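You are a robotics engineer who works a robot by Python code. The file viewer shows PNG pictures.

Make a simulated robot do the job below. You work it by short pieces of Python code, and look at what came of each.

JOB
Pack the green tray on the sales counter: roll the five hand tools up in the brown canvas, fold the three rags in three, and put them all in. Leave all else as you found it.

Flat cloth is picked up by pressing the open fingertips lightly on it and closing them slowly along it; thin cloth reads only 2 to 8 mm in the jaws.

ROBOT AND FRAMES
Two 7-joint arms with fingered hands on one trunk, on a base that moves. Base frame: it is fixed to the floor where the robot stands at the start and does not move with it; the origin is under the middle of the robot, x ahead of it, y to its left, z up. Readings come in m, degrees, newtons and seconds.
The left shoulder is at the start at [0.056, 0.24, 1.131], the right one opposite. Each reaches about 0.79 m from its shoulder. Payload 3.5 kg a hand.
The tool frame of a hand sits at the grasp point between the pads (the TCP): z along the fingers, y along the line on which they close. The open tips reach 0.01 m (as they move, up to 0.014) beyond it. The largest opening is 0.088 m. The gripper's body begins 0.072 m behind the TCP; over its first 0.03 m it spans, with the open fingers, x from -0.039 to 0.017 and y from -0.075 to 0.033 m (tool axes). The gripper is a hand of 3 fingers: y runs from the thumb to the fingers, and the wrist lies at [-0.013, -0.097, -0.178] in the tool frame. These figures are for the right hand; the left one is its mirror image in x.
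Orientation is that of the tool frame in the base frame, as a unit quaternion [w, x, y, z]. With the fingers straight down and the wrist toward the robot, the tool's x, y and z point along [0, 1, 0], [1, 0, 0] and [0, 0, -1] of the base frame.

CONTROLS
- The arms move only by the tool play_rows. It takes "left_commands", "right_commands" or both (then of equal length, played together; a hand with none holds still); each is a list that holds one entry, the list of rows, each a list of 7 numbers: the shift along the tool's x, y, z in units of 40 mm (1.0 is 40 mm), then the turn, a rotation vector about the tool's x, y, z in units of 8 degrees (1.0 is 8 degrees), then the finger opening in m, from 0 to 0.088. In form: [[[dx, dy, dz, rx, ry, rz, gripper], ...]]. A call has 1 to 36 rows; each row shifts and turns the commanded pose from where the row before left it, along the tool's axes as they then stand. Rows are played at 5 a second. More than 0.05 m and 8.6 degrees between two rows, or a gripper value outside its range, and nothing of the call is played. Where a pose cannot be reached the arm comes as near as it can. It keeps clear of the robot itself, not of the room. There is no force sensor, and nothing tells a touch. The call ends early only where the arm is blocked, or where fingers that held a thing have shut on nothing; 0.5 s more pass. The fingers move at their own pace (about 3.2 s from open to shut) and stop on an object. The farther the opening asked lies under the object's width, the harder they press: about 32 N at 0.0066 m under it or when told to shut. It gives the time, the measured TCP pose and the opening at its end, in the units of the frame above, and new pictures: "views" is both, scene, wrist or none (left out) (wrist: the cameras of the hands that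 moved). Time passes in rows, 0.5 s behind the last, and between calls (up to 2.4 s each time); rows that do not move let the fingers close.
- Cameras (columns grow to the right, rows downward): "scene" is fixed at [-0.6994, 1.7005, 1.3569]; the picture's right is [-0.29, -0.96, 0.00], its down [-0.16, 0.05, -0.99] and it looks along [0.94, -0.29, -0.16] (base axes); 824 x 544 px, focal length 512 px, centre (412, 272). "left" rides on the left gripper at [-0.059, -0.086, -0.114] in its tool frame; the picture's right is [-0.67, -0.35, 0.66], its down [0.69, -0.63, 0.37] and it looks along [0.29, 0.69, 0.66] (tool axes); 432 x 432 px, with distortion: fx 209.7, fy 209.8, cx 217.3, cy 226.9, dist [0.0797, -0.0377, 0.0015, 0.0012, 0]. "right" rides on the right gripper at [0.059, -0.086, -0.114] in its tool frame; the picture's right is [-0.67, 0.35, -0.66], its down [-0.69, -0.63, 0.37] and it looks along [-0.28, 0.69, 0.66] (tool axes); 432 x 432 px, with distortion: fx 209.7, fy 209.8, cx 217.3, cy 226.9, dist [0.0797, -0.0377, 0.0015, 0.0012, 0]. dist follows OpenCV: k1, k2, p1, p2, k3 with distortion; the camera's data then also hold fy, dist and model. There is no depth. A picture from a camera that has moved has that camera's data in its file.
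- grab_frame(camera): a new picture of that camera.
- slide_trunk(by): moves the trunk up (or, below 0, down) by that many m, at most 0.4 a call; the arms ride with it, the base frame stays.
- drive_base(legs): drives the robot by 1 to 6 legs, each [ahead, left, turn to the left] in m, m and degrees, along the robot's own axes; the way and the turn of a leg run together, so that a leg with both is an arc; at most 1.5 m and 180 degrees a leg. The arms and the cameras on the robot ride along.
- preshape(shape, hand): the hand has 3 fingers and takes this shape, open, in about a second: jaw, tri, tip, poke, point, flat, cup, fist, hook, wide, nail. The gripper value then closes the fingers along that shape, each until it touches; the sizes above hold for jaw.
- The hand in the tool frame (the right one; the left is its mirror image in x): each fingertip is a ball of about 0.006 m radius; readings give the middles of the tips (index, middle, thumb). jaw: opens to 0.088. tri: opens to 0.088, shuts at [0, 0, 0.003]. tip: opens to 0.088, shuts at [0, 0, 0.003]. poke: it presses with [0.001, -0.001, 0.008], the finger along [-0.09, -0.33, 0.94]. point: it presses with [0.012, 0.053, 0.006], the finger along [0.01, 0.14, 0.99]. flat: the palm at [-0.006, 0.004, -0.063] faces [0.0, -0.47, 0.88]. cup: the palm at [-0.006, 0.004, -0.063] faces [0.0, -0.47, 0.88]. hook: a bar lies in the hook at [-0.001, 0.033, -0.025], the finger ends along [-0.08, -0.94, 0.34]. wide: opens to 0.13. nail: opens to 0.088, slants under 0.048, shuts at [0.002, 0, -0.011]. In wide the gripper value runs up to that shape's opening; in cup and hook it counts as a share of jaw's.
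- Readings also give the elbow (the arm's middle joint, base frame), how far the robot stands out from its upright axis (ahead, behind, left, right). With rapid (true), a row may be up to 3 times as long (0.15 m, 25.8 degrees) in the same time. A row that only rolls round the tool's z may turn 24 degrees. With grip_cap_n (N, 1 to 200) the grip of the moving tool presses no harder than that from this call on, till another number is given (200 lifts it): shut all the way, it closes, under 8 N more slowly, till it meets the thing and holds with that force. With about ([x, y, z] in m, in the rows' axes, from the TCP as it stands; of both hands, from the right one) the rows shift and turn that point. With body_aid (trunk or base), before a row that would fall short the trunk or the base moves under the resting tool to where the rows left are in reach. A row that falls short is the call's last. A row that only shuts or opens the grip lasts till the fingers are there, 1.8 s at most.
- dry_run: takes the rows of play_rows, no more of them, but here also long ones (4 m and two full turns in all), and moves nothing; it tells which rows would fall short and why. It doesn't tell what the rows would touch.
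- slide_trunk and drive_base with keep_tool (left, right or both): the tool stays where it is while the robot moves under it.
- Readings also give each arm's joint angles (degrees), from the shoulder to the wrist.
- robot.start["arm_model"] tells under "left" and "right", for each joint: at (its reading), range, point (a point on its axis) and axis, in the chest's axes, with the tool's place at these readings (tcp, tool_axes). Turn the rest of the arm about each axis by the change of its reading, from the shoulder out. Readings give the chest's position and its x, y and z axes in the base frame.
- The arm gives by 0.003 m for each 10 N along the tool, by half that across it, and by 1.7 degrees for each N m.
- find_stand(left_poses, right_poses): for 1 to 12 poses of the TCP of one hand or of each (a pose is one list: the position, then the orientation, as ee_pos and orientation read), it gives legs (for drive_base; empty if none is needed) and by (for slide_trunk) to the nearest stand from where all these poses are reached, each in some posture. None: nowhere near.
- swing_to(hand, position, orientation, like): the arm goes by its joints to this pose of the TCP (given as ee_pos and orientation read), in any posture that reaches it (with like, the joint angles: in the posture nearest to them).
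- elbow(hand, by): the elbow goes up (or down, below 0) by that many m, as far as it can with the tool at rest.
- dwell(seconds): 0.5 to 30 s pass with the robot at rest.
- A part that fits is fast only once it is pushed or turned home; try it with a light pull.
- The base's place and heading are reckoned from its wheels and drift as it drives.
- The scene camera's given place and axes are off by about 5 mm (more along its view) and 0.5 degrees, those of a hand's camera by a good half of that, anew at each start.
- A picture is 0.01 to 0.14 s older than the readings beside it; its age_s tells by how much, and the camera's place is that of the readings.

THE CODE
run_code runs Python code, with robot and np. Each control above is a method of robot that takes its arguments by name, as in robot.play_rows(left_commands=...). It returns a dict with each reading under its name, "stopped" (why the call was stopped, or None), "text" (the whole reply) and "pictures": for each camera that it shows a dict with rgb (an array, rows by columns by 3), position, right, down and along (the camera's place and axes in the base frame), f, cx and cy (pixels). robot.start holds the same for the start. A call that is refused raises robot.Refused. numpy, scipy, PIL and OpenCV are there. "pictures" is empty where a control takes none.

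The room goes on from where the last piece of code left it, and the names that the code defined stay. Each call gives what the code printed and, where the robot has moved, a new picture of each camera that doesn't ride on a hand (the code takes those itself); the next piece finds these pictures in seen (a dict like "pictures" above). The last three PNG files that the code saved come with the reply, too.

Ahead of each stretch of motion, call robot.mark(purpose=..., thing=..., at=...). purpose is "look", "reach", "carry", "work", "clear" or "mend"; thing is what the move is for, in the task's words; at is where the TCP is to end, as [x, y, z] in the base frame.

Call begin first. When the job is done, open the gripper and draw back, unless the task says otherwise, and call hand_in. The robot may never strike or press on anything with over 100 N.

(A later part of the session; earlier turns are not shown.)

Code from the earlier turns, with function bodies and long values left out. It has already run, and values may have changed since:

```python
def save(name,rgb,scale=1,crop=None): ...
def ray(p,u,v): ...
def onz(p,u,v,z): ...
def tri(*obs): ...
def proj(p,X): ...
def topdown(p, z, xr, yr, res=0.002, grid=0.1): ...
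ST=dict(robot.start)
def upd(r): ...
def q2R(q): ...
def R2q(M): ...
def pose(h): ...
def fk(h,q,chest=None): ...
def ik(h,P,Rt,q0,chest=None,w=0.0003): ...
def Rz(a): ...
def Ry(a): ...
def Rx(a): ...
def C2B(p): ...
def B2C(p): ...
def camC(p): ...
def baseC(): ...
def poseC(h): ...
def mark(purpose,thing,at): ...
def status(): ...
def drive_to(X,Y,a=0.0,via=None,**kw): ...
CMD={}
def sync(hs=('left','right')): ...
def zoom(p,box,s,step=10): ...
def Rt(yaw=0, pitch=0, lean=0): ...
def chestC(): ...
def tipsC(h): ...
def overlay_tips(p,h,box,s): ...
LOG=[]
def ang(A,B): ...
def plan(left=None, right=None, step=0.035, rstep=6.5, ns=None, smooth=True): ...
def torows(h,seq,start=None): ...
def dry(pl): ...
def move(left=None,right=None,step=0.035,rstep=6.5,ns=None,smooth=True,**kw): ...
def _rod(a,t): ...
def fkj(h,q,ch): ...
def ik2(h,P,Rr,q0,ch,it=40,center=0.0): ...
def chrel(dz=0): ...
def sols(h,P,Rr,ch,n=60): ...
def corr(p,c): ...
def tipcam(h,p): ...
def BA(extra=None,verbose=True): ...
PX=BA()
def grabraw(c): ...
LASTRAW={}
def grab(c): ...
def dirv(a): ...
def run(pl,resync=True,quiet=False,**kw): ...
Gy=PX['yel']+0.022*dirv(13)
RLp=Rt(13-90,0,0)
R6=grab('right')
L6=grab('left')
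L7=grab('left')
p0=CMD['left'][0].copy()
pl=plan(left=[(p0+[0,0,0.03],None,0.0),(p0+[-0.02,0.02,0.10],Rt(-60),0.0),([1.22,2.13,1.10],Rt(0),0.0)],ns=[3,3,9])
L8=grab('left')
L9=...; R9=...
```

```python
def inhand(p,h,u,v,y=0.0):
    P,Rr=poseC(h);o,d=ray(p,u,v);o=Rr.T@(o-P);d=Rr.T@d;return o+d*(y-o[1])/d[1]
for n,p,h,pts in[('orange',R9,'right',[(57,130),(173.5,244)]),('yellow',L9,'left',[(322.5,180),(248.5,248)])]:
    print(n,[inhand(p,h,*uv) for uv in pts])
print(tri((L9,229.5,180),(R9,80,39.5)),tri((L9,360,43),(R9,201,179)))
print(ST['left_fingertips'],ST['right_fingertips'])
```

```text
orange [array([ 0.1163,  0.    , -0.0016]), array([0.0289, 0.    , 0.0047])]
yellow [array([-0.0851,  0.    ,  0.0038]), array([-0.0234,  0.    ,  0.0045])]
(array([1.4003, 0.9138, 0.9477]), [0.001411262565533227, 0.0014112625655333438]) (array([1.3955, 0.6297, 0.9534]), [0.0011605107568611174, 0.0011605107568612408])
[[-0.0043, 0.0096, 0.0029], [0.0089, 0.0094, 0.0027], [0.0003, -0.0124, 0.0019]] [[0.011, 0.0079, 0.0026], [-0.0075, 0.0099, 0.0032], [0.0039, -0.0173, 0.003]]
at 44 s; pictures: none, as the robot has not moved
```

```python
Py=np.array([1.172,0.824,0.965]);Po=np.array([1.160,0.721,0.9675])
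mark('carry','yellow hand tool',Py)
pl=plan(left=[(Py+[0,0.005,0.035],Rt(0),0.0),(Py+[0,0,0.008],None,0.0),(Py,None,0.0)],ns=[5,2,2])
run(pl)
move(left=[(None,None,0.026)],ns=[1])
b=baseC()
mark('carry','orange hand tool',Po)
pl=plan(left=[(Py+[0,0,0.03],None,0.026),(Py+[0.01,0.07,0.11],Rt(-25),0.026),([b[0]+0.57,b[1]+0.2,1.11],Rt(-65),0.026),(None,Rt(-76),0.026)],
        right=[None,([1.155,0.64,1.05],Rt(0,0,-4),0.0),(Po+[0,-0.003,0.02],None,0.0),(Po,None,0.0)],ns=[2,5,6,3])
dry(pl);run(pl)
La,Ra=grab('left'),grab('right')
save('c.png',np.hstack([La['rgb'],Ra['rgb']]),2)
```

```text
left [1.1721 0.8239 0.9653] err mm [ 0.1 -0.1  0.3] deg 0.3 gap 0.0111 q [  77.   40.  -54.  104.   81. -111.  105.] elb [0.97 1.1  1.08]
left [1.1722 0.824  0.9654] err mm [0.2 0.  0.4] deg 0.3 gap 0.0258 q [  77.   40.  -54.  104.   81. -111.  105.] elb [0.97 1.1  1.08]
dry 16 rows: every row is in reach
left fingertips at the last pose, as now bent (base frame): [[1.078, 1.054, 1.107], [1.093, 1.058, 1.107], [1.07, 1.09, 1.108]]
right fingertips at the last pose, as now bent (base frame): [[1.078, 0.857, 0.964], [1.083, 0.838, 0.965], [1.056, 0.846, 0.964]]
left [1.1903 0.9453 1.1099] err mm [-0.2  0.2 -0.1] deg 0.3 gap 0.0261 q [  82.   49.  -27.   73.  136. -119.    4.] elb [0.95 1.14 1.13]
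right [1.1606 0.719  0.9678] err mm [ 0.6 -2.   0.3] deg 0.2 gap 0.0093 q [108.  43. -91. 104.  89. -90. 118.] elb [0.99 0.45 1.22]
at 53 s; pictures: scene, c.png
```

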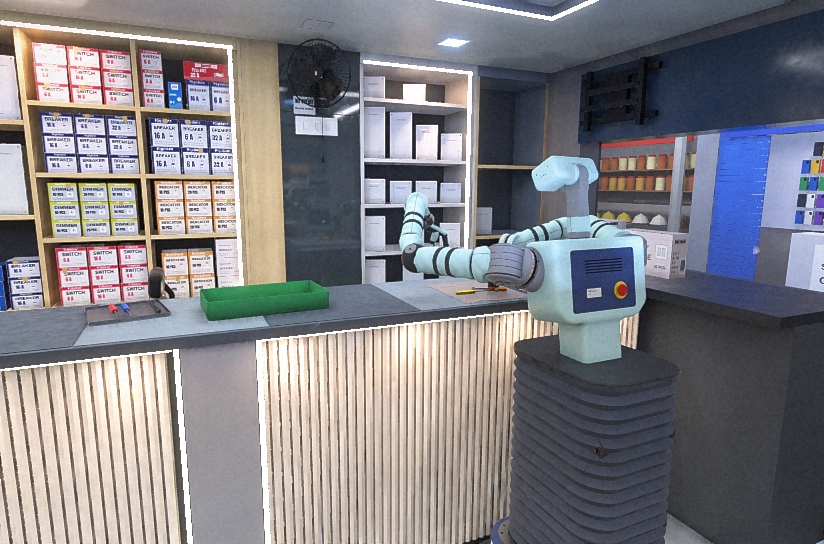

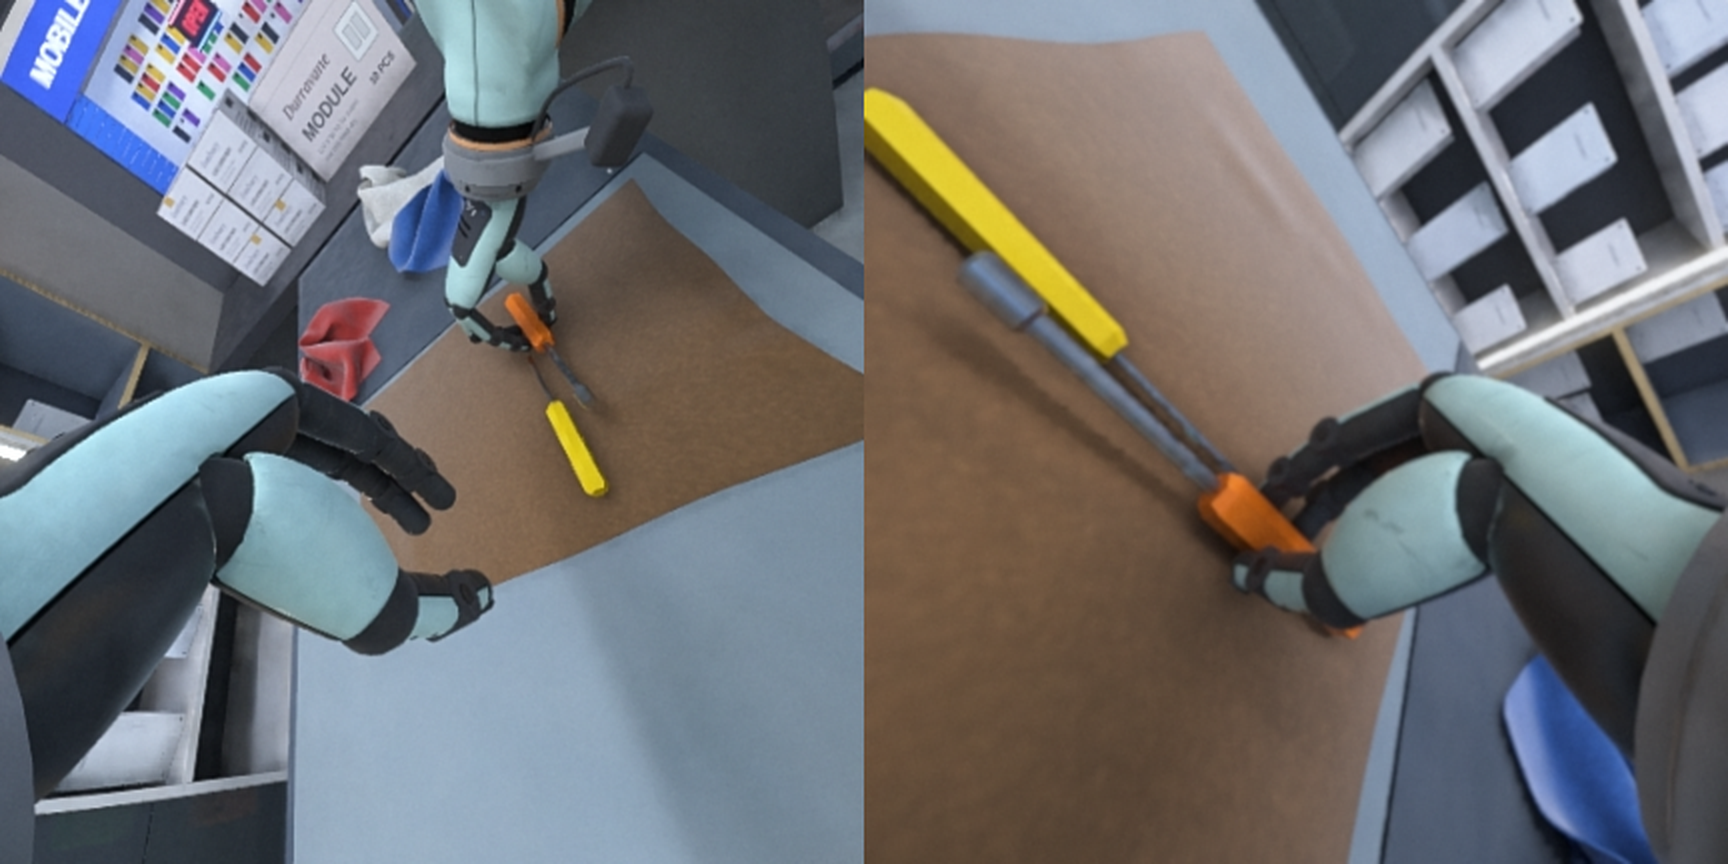

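```python
b=baseC()
mark('clear','orange hand tool',[b[0]+0.56,b[1]-0.13,1.11])
move(right=[(None,None,0.026)],ns=[1],quiet=True)
pl=plan(right=[(Po+[0,0,0.03],None,0.026),(Po+[0.005,-0.03,0.10],Rt(25),0.026),([b[0]+0.56,b[1]-0.13,1.11],Rt(103,0,-6),0.026)],ns=[2,4,11])
run(pl)
La,Ra=grab('left'),grab('right')
save('a.png',np.hstack([topdown(p,0.96,(1.0,1.42),(0.58,0.96),0.0006,0.05) for p in(La,Ra)]))
mark('reach','red and blue hand tools',[1.27,1.98,1.11])
drive_to(0.70,1.985);status()
Lb,Rb=grab('left'),grab('right')
save('c.png',np.hstack([Lb['rgb'],Rb['rgb']]),2)
save('b.png',np.hstack([topdown(p,0.963,(1.15,1.5),(1.8,2.15),0.0005,0.05) for p in(Lb,Rb)]))
```

```text
right [1.1804 0.6125 1.1106] err mm [-0.2 -2.6  0.6] deg 0.3 gap 0.0264 q [  94.   57.  -56.   73.  155. -104.  -28.] elb [0.97 0.37 1.2 ]
t 64.7 stopped None baseC [0.6978 2.0434 0.25  ] chest [0.7234 2.046  1.1356] trunk [-0.213, 0.241] out [0.62, 0.26, 0.46, 0.46]
  left [1.2768 2.2306 1.1096] y [ 0.22 -0.97  0.  ] z [ 0. -0. -1.] gap 0.0261 [81.6, 49.1, -26.7, 72.6, 136.4, -119.3, 4.0] elb [1.043 2.428 1.134]
  right [1.2587 1.8998 1.1101] y [-0.2   0.98  0.  ] z [ 0.1   0.02 -0.99] gap 0.0264 [94.5, 56.8, -55.5, 73.4, 154.5, -104.2, -28.0] elb [1.038 1.658 1.195]
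at 65 s; pictures: scene, a.png, c.png, b.png
```

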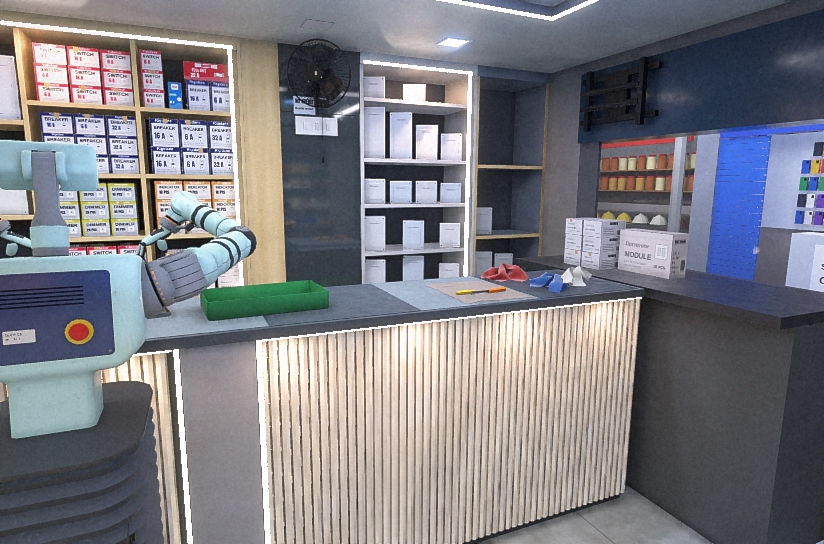

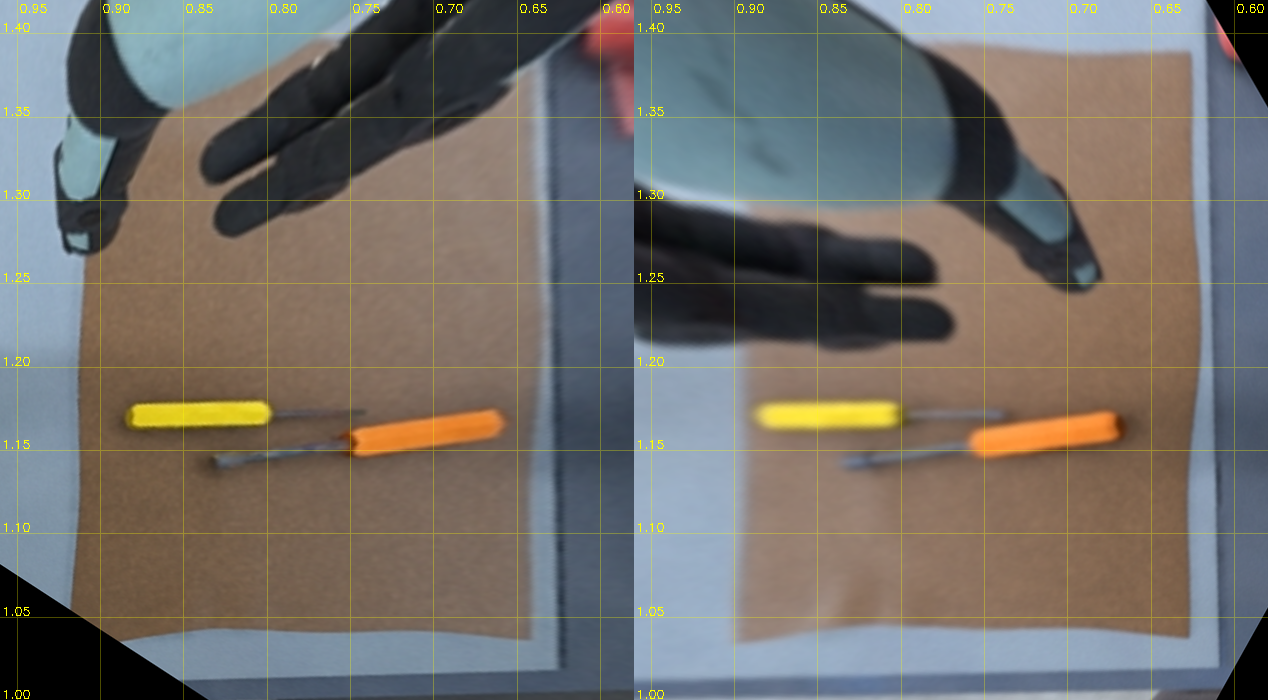

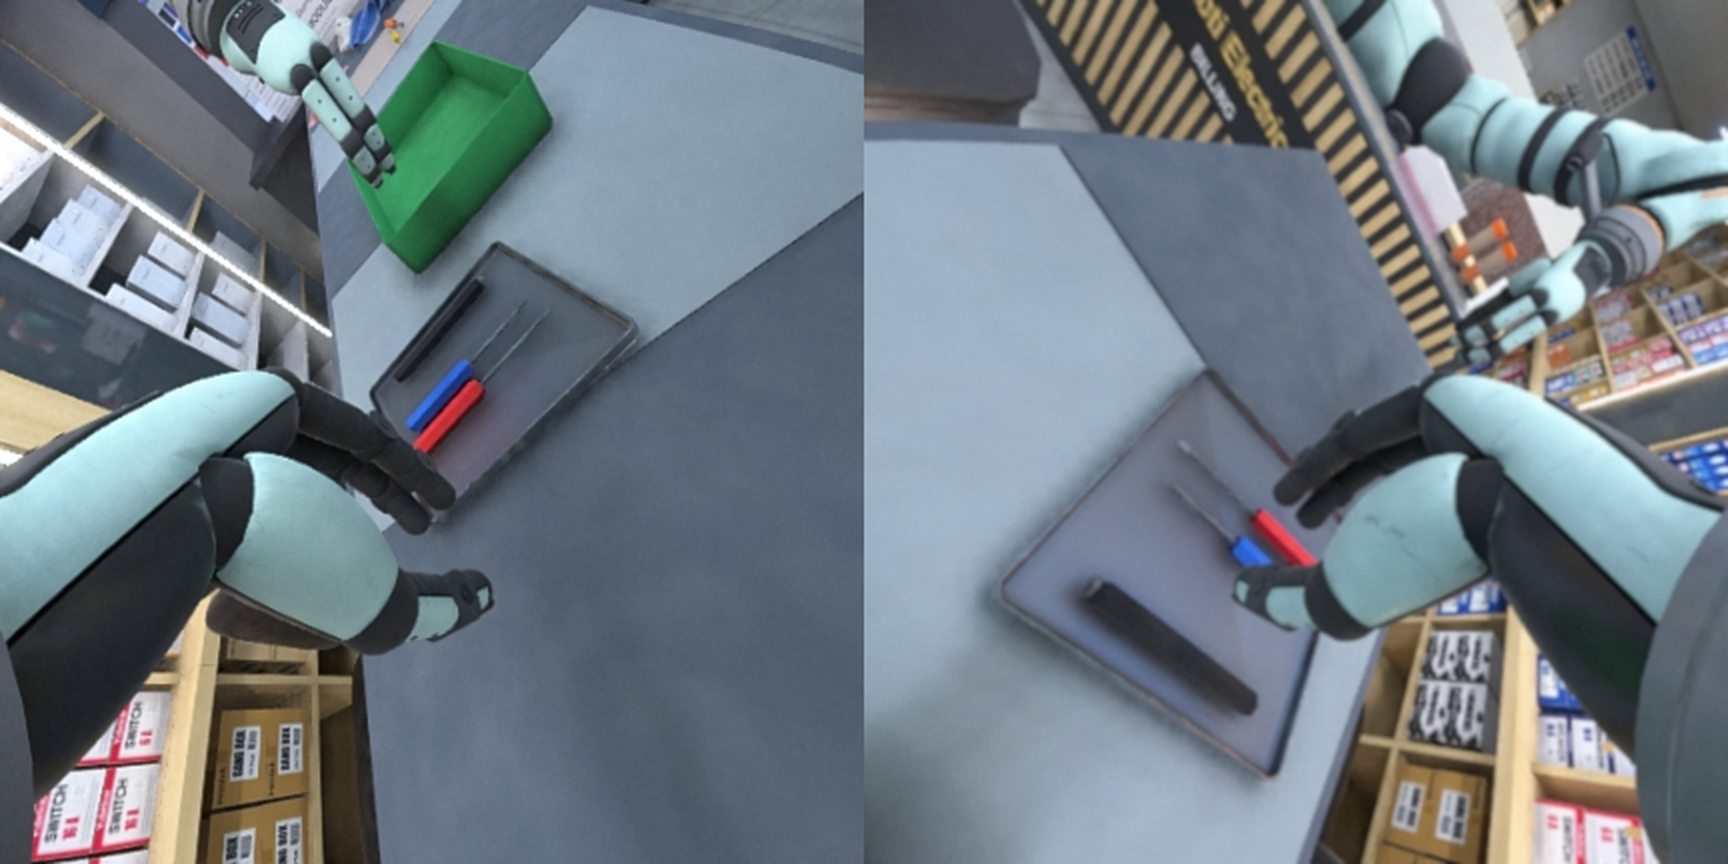

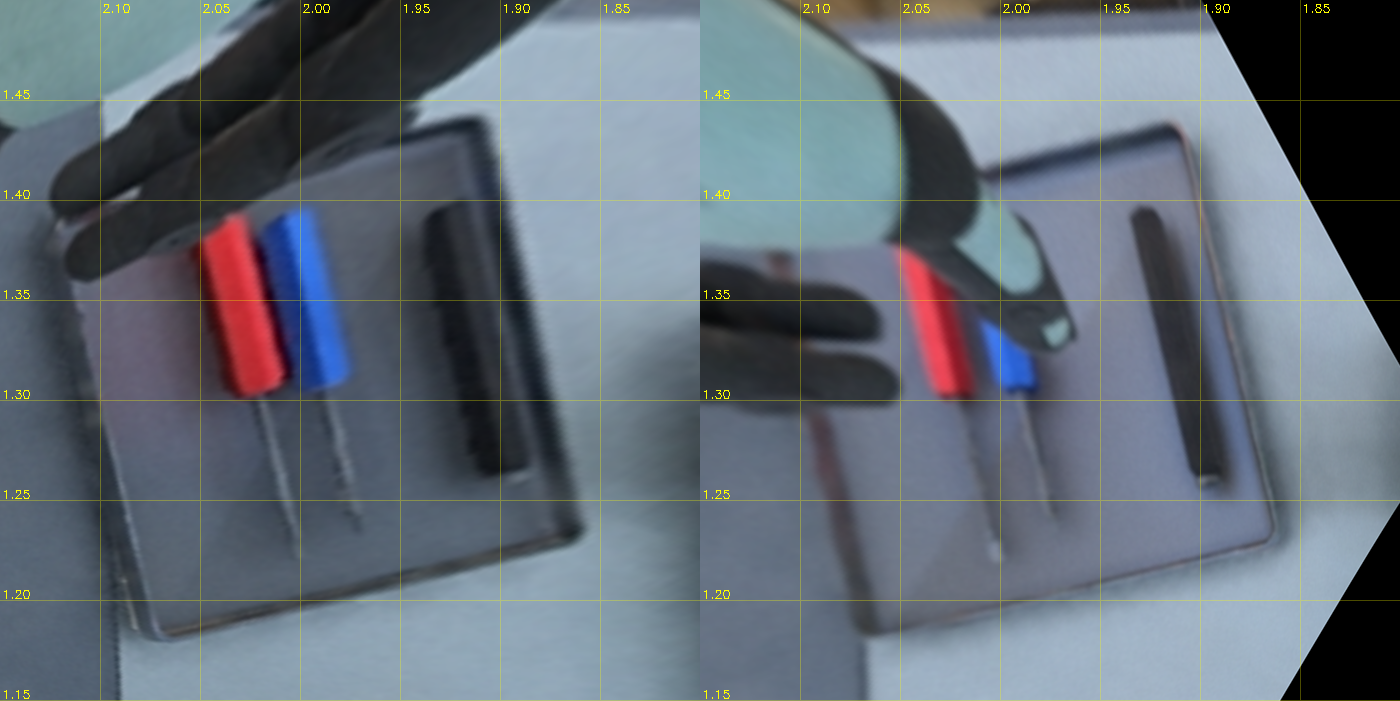

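```python
Gr=np.array([1.3025,2.0225,0.9655])+0.024*dirv(13.5);RLp=Rt(13.5-90)
mark('reach','red hand tool',Gr)
pl=plan(left=[(Gr+[-0.003,0.02,0.05],RLp,0.026),(Gr+[0,0.001,0.02],None,0.026),(Gr+[0,0.001,0],None,0.026)],ns=[6,2,3])
run(pl)
move(left=[(None,None,0.0)],ns=[1],grip_cap_n=12)
Lb,Rb=grab('left'),grab('right')
save('c.png',np.hstack([Lb['rgb'],Rb['rgb']]),2)
save('b.png',np.hstack([topdown(p,0.963,(1.15,1.5),(1.8,2.15),0.0005,0.05) for p in(Lb,Rb)]))
```

```text
left [1.3253 2.0272 0.9711] err mm [-0.5 -2.   5.6] deg 1.0 gap 0.0264 q [ 83.  18. -34.  52. 104. -93. -11.] elb [1.07 2.28 1.08]
left [1.3256 2.0296 0.9657] err mm [-0.2  0.5  0.2] deg 0.3 gap 0.0153 q [ 82.  18. -34.  52. 104. -93. -11.] elb [1.07 2.28 1.08]
at 69 s; pictures: scene, c.png, b.png
```

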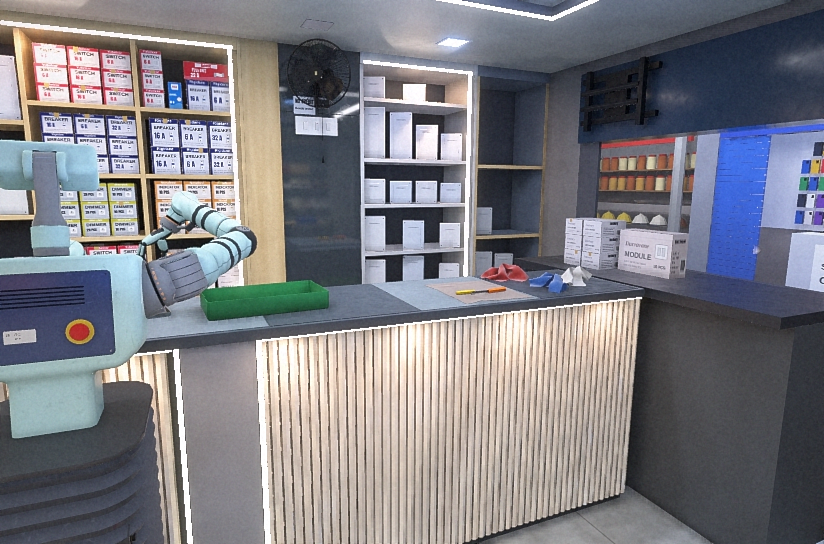

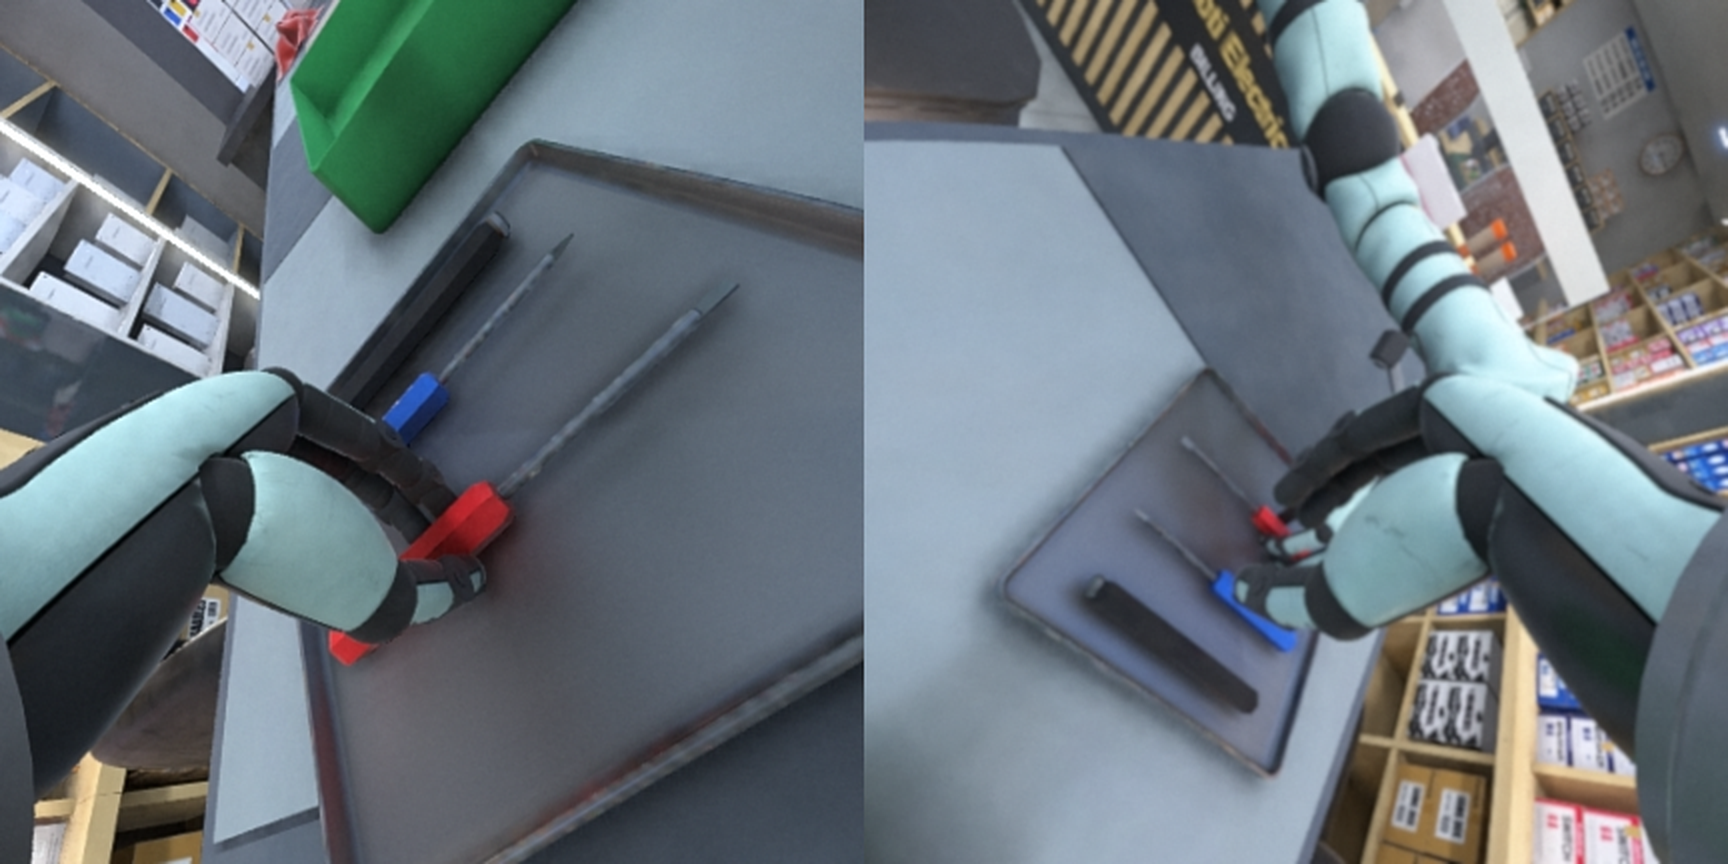

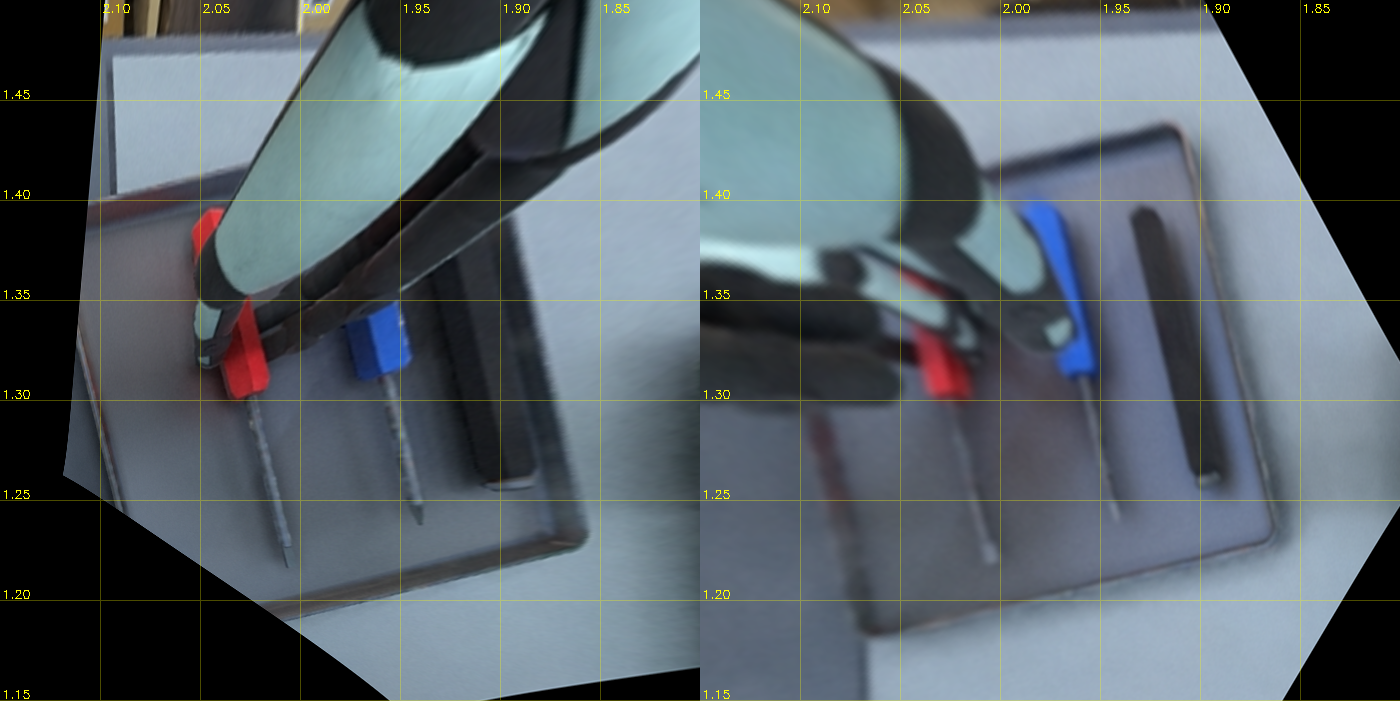

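```python
b=baseC();p0=CMD['left'][0].copy()
Gb=np.array([1.3125,1.9598,0.9655])+0.024*dirv(14);RRp=Rt(104,0,-6)
mark('reach','blue hand tool',Gb)
pl=plan(left=[(p0+[0,0,0.03],None,0.0),(p0+[-0.03,0.05,0.09],Rt(-60),0.0),(p0+[-0.08,0.13,0.13],Rt(-28),0.0),([b[0]+0.52,b[1]+0.15,1.10],Rt(-10),0.0),(None,Rt(0),0.0)],
        right=[None,None,(Gb+[-0.005,-0.004,0.05],RRp,0.028),(Gb+[0,0,0.018],None,0.028),(Gb,None,0.028)],ns=[2,3,5,3,3])
dry(pl);run(pl)
if not ST['stopped']: move(right=[(None,None,0.0)],ns=[1],grip_cap_n=12)
Lb,Rb=grab('left'),grab('right')
save('c.png',np.hstack([Lb['rgb'],Rb['rgb']]),2)
```

```text
dry 16 rows: every row is in reach
left fingertips at the last pose, as now bent (base frame): [[0.975, 2.313, 1.097], [0.974, 2.327, 1.097], [0.95, 2.315, 1.098]]
right fingertips at the last pose, as now bent (base frame): [[1.095, 2.12, 0.962], [1.108, 2.125, 0.964], [1.113, 2.085, 0.963]]
left [1.2178 2.1933 1.0999] err mm [ 0.  -0.1 -0.1] deg 0.3 gap 0.0147 q [  91.   62.  -51.  114.  108. -116.  106.] elb [1.02 2.46 1.19]
right [1.3354 1.9658 0.9657] err mm [-0.4  0.2  0.2] deg 0.2 gap 0.0279 q [ 89.  31. -56.  41. 141. -99. -50.] elb [1.08 1.77 1.13]
right [1.3353 1.9662 0.9659] err mm [-0.5  0.6  0.4] deg 0.2 gap 0.0141 q [ 89.  31. -56.  41. 141. -99. -50.] elb [1.08 1.77 1.13]
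at 75 s; pictures: scene, c.png
```

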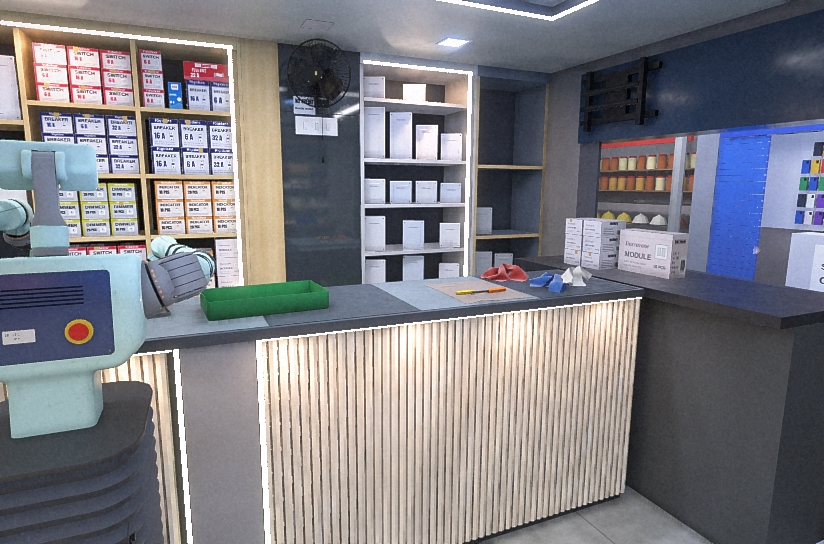

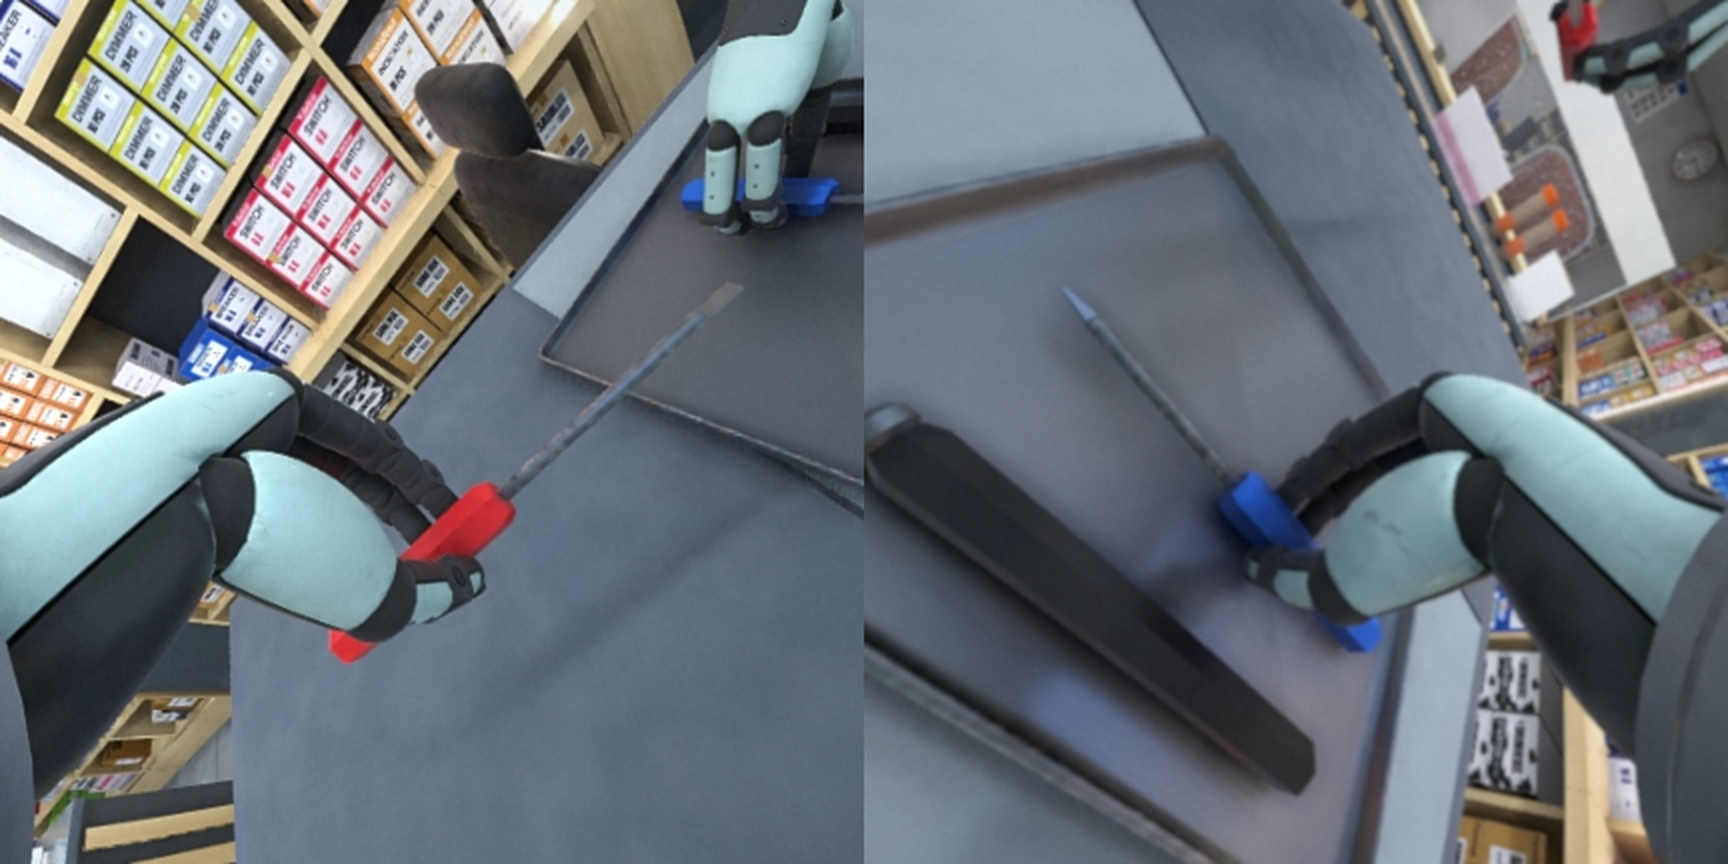

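```python
b=baseC();p0=CMD['right'][0].copy()
mark('carry','blue hand tool',[b[0]+0.52,b[1]-0.16,1.10])
run(plan(right=[(p0+[0,0,0.03],None,0.0),(p0+[-0.03,-0.03,0.10],Rt(85,0,-6),0.0),([b[0]+0.52,b[1]-0.16,1.10],Rt(0,0,-6),0.0)],ns=[2,3,12]))
if not ST['stopped'] and ST['right_finger_gap']>0.006:
    mark('carry','red and blue hand tools',[1.12,0.77,1.10])
    drive_to(0.59,0.78);status()
    L9,R9=grab('left'),grab('right')
    save('c.png',np.hstack([L9['rgb'],R9['rgb']]),2)
    save('b.png',np.hstack([topdown(p,0.96,(1.0,1.42),(0.58,0.96),0.0006,0.05) for p in(L9,R9)]))
```

```text
right [1.2171 1.8836 1.0991] err mm [-0.7  0.2 -0.9] deg 0.2 gap 0.0141 q [117.  70. -85. 115. 107. -95. 100.] elb [0.99 1.63 1.28]
t 86.3 stopped None baseC [ 0.5773  0.7461 -1.75  ] chest [0.5985 0.7513 1.1356] trunk [-0.213, 0.241] out [0.56, 0.26, 0.48, 0.48]
  left [1.0985 0.8804 1.0998] y [ 1.   -0.04 -0.  ] z [-0.  0. -1.] gap 0.0147 [91.3, 61.7, -50.8, 113.6, 108.0, -115.9, 106.2] elb [0.909 1.154 1.191]
  right [1.0866 0.5709 1.0992] y [ 1.   -0.03 -0.  ] z [-0.01 -0.1  -0.99] gap 0.0141 [116.9, 69.6, -84.8, 114.8, 106.9, -94.9, 99.4] elb [0.847 0.327 1.282]
at 86 s; pictures: scene, c.png, b.png
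```

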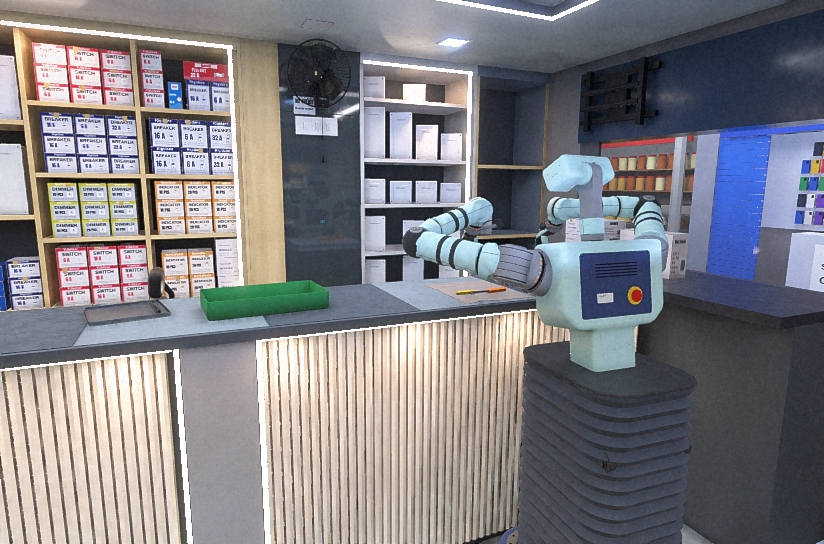

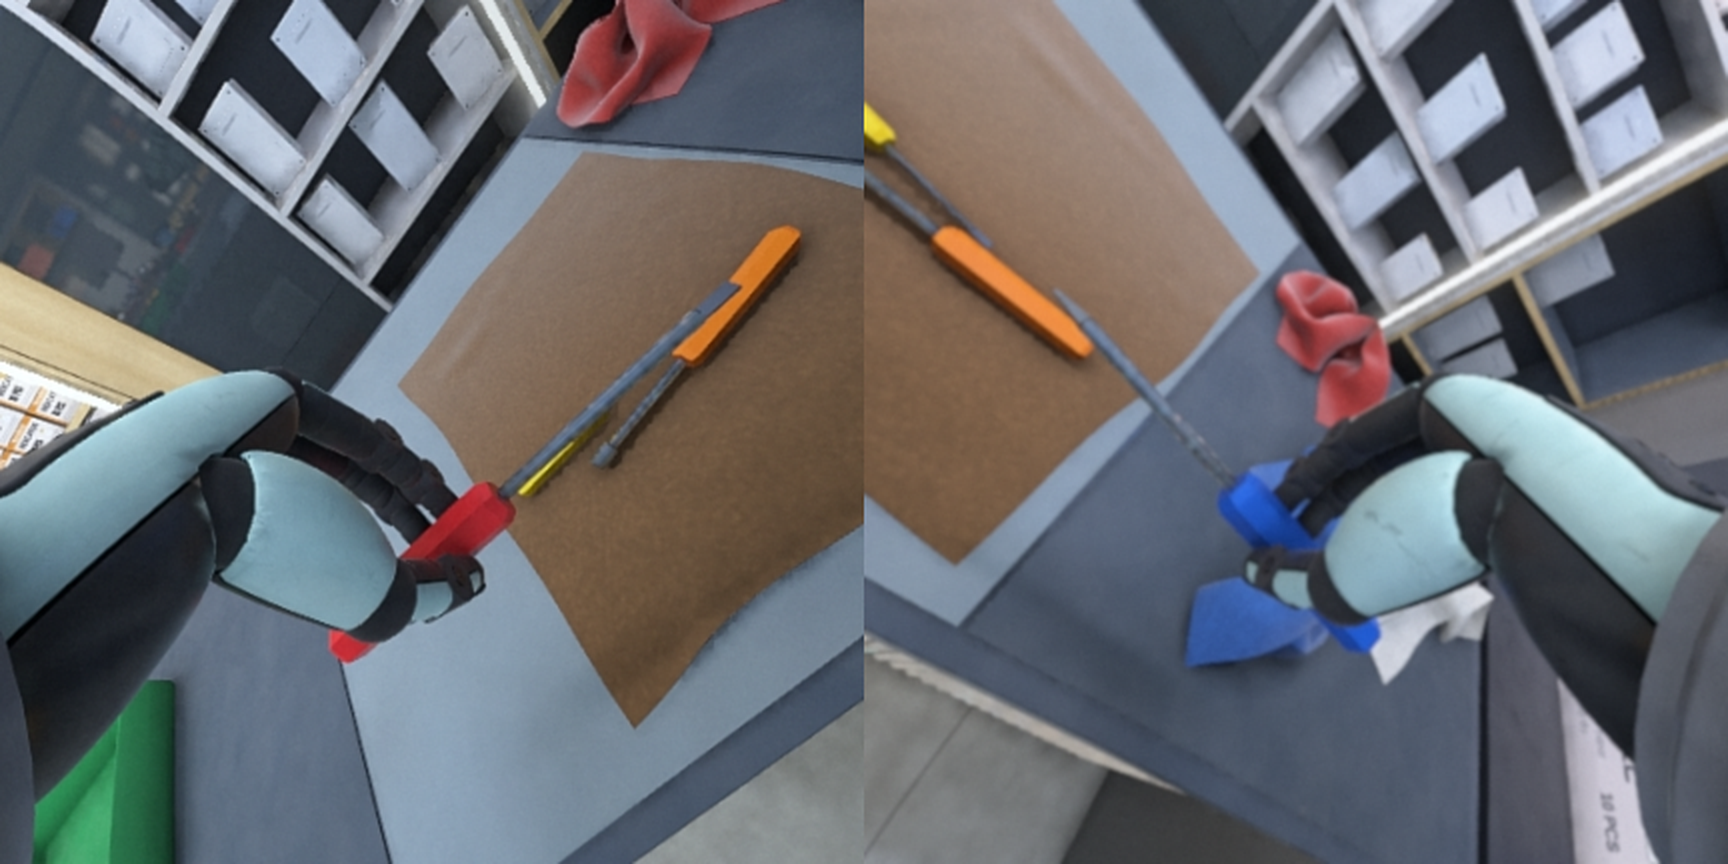

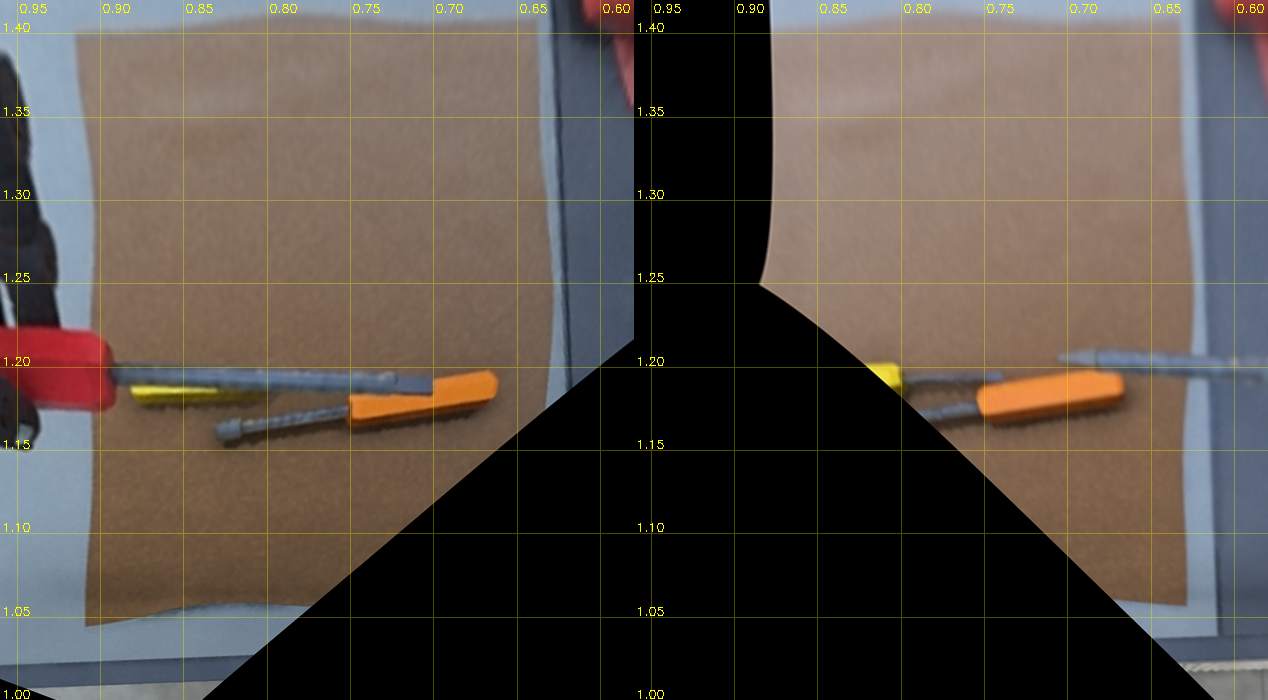

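```python
Pr=np.array([1.151,0.812,0.9665]);Pb=np.array([1.134,0.722,0.967])
mark('carry','red hand tool',Pr)
run(plan(left=[(Pr+[-0.025,0.005,0.035],Rt(0),0.0),(Pr+[-0.02,0,0.004],None,0.0),(Pr,None,0.0)],ns=[5,2,3]))
move(left=[(None,None,0.026)],ns=[1])
b=baseC()
mark('carry','blue hand tool',Pb)
pl=plan(left=[(Pr+[0,0,0.03],None,0.026),(Pr+[0.0,0.07,0.11],Rt(-25),0.026),([b[0]+0.57,b[1]+0.22,1.11],Rt(-60),0.026),(None,Rt(-70),0.026),None],
        right=[None,([1.10,0.64,1.05],Rt(0,0,-6),0.0),(Pb+[-0.02,-0.002,0.02],None,0.0),(Pb+[-0.016,0,0.003],None,0.0),(Pb,None,0.0)],ns=[2,5,5,2,3])
run(pl)
La,Ra=grab('left'),grab('right')
save('c.png',np.hstack([La['rgb'],Ra['rgb']]),2)
```

```text
left [1.1511 0.8111 0.9666] err mm [ 0.1 -0.9  0.1] deg 0.3 gap 0.0147 q [  81.   43.  -59.  101.   82. -107.  106.] elb [0.94 1.09 1.11]
left [1.1508 0.8112 0.9669] err mm [-0.2 -0.8  0.4] deg 0.3 gap 0.0255 q [  81.   43.  -59.  101.   82. -107.  106.] elb [0.94 1.09 1.11]
left [1.1469 0.9659 1.1105] err mm [-0.4 -0.2  0.5] deg 0.1 gap 0.0276 q [  78.   61.  -30.   80.  137. -111.    6.] elb [0.9  1.17 1.14]
right [1.1337 0.7216 0.9674] err mm [-0.3 -0.4  0.4] deg 0.3 gap 0.0138 q [108.  37. -90.  96.  90. -89. 111.] elb [0.94 0.46 1.22]
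at 94 s; pictures: scene, c.png
```

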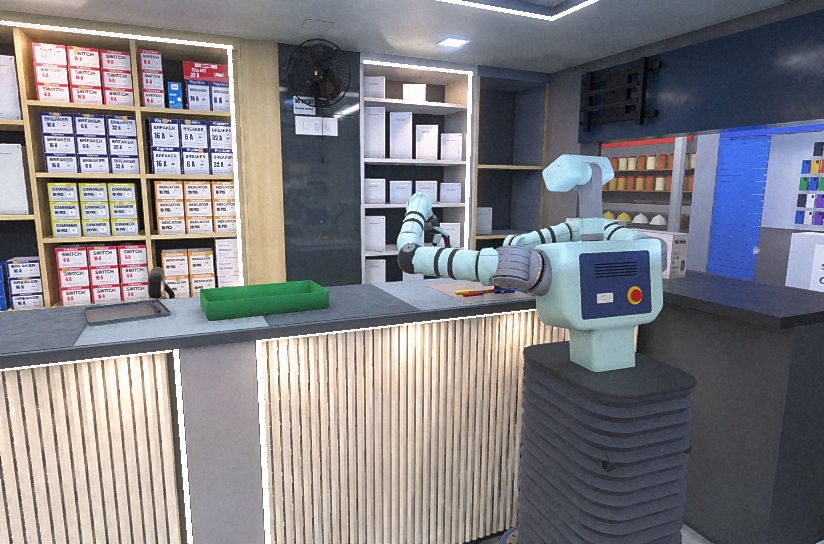

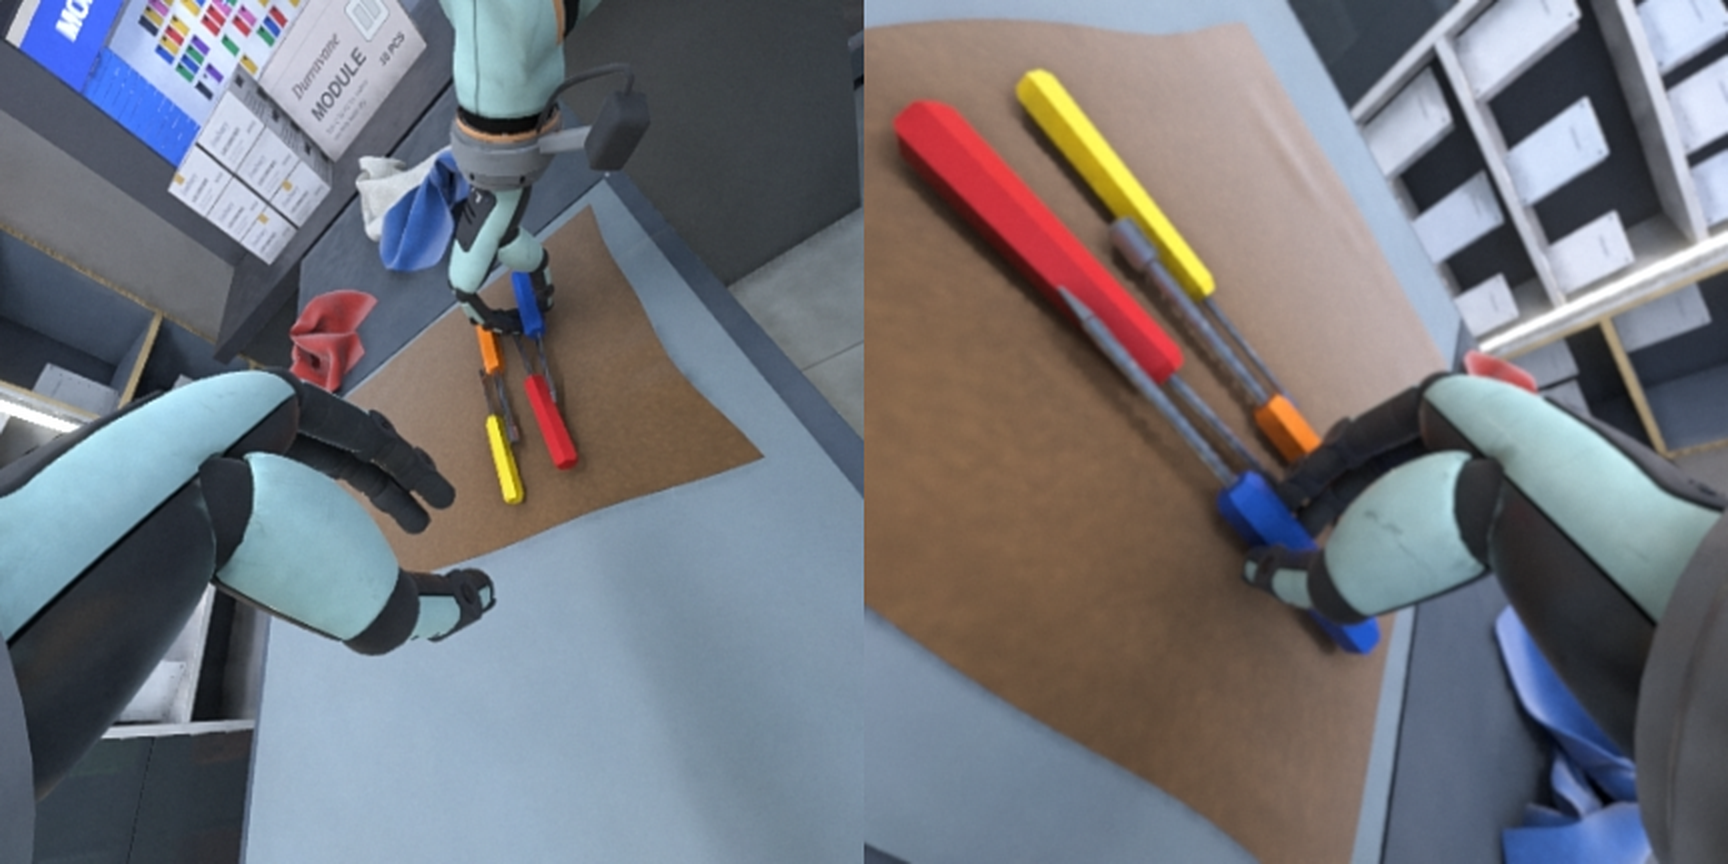

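```python
b=baseC()
mark('clear','blue hand tool',[b[0]+0.56,b[1]-0.12,1.11])
move(right=[(None,None,0.024)],ns=[1],quiet=True)
run(plan(right=[(Pb+[0,0,0.03],None,0.024),(Pb+[0.0,-0.03,0.10],Rt(25),0.024),([b[0]+0.56,b[1]-0.12,1.11],Rt(102,0,-6),0.024)],ns=[2,4,11]))
La,Ra=grab('left'),grab('right')
save('a.png',np.hstack([topdown(p,0.96,(1.0,1.42),(0.58,0.96),0.0006,0.05) for p in(La,Ra)]))
mark('reach','black hand tool',[1.27,1.87,1.11])
drive_to(0.70,1.96);status()
Lb,Rb=grab('left'),grab('right')
save('b.png',np.hstack([topdown(p,0.963,(1.15,1.5),(1.8,2.15),0.0005,0.05) for p in(Lb,Rb)]))
```

```text
right [1.1376 0.6254 1.1097] err mm [ 0.3 -0.7 -0.3] deg 0.3 gap 0.0237 q [  95.   49.  -52.   69.  151. -107.  -26.] elb [0.92 0.39 1.19]
t 106.8 stopped None baseC [0.6912 1.9859 1.35  ] chest [0.7155 1.9913 1.1358] trunk [-0.213, 0.241] out [0.63, 0.26, 0.51, 0.43]
  left [1.2513 2.235  1.1101] y [ 0.39 -0.92 -0.  ] z [-0. -0. -1.] gap 0.0276 [78.0, 60.7, -29.7, 79.9, 136.9, -110.7, 5.5] elb [0.994 2.427 1.143]
  right [1.2597 1.8946 1.1102] y [-0.26  0.97  0.  ] z [ 0.11  0.03 -0.99] gap 0.0237 [95.1, 49.0, -52.2, 68.9, 151.3, -106.7, -26.2] elb [1.055 1.642 1.187]
at 107 s; pictures: scene, a.png, b.png
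```

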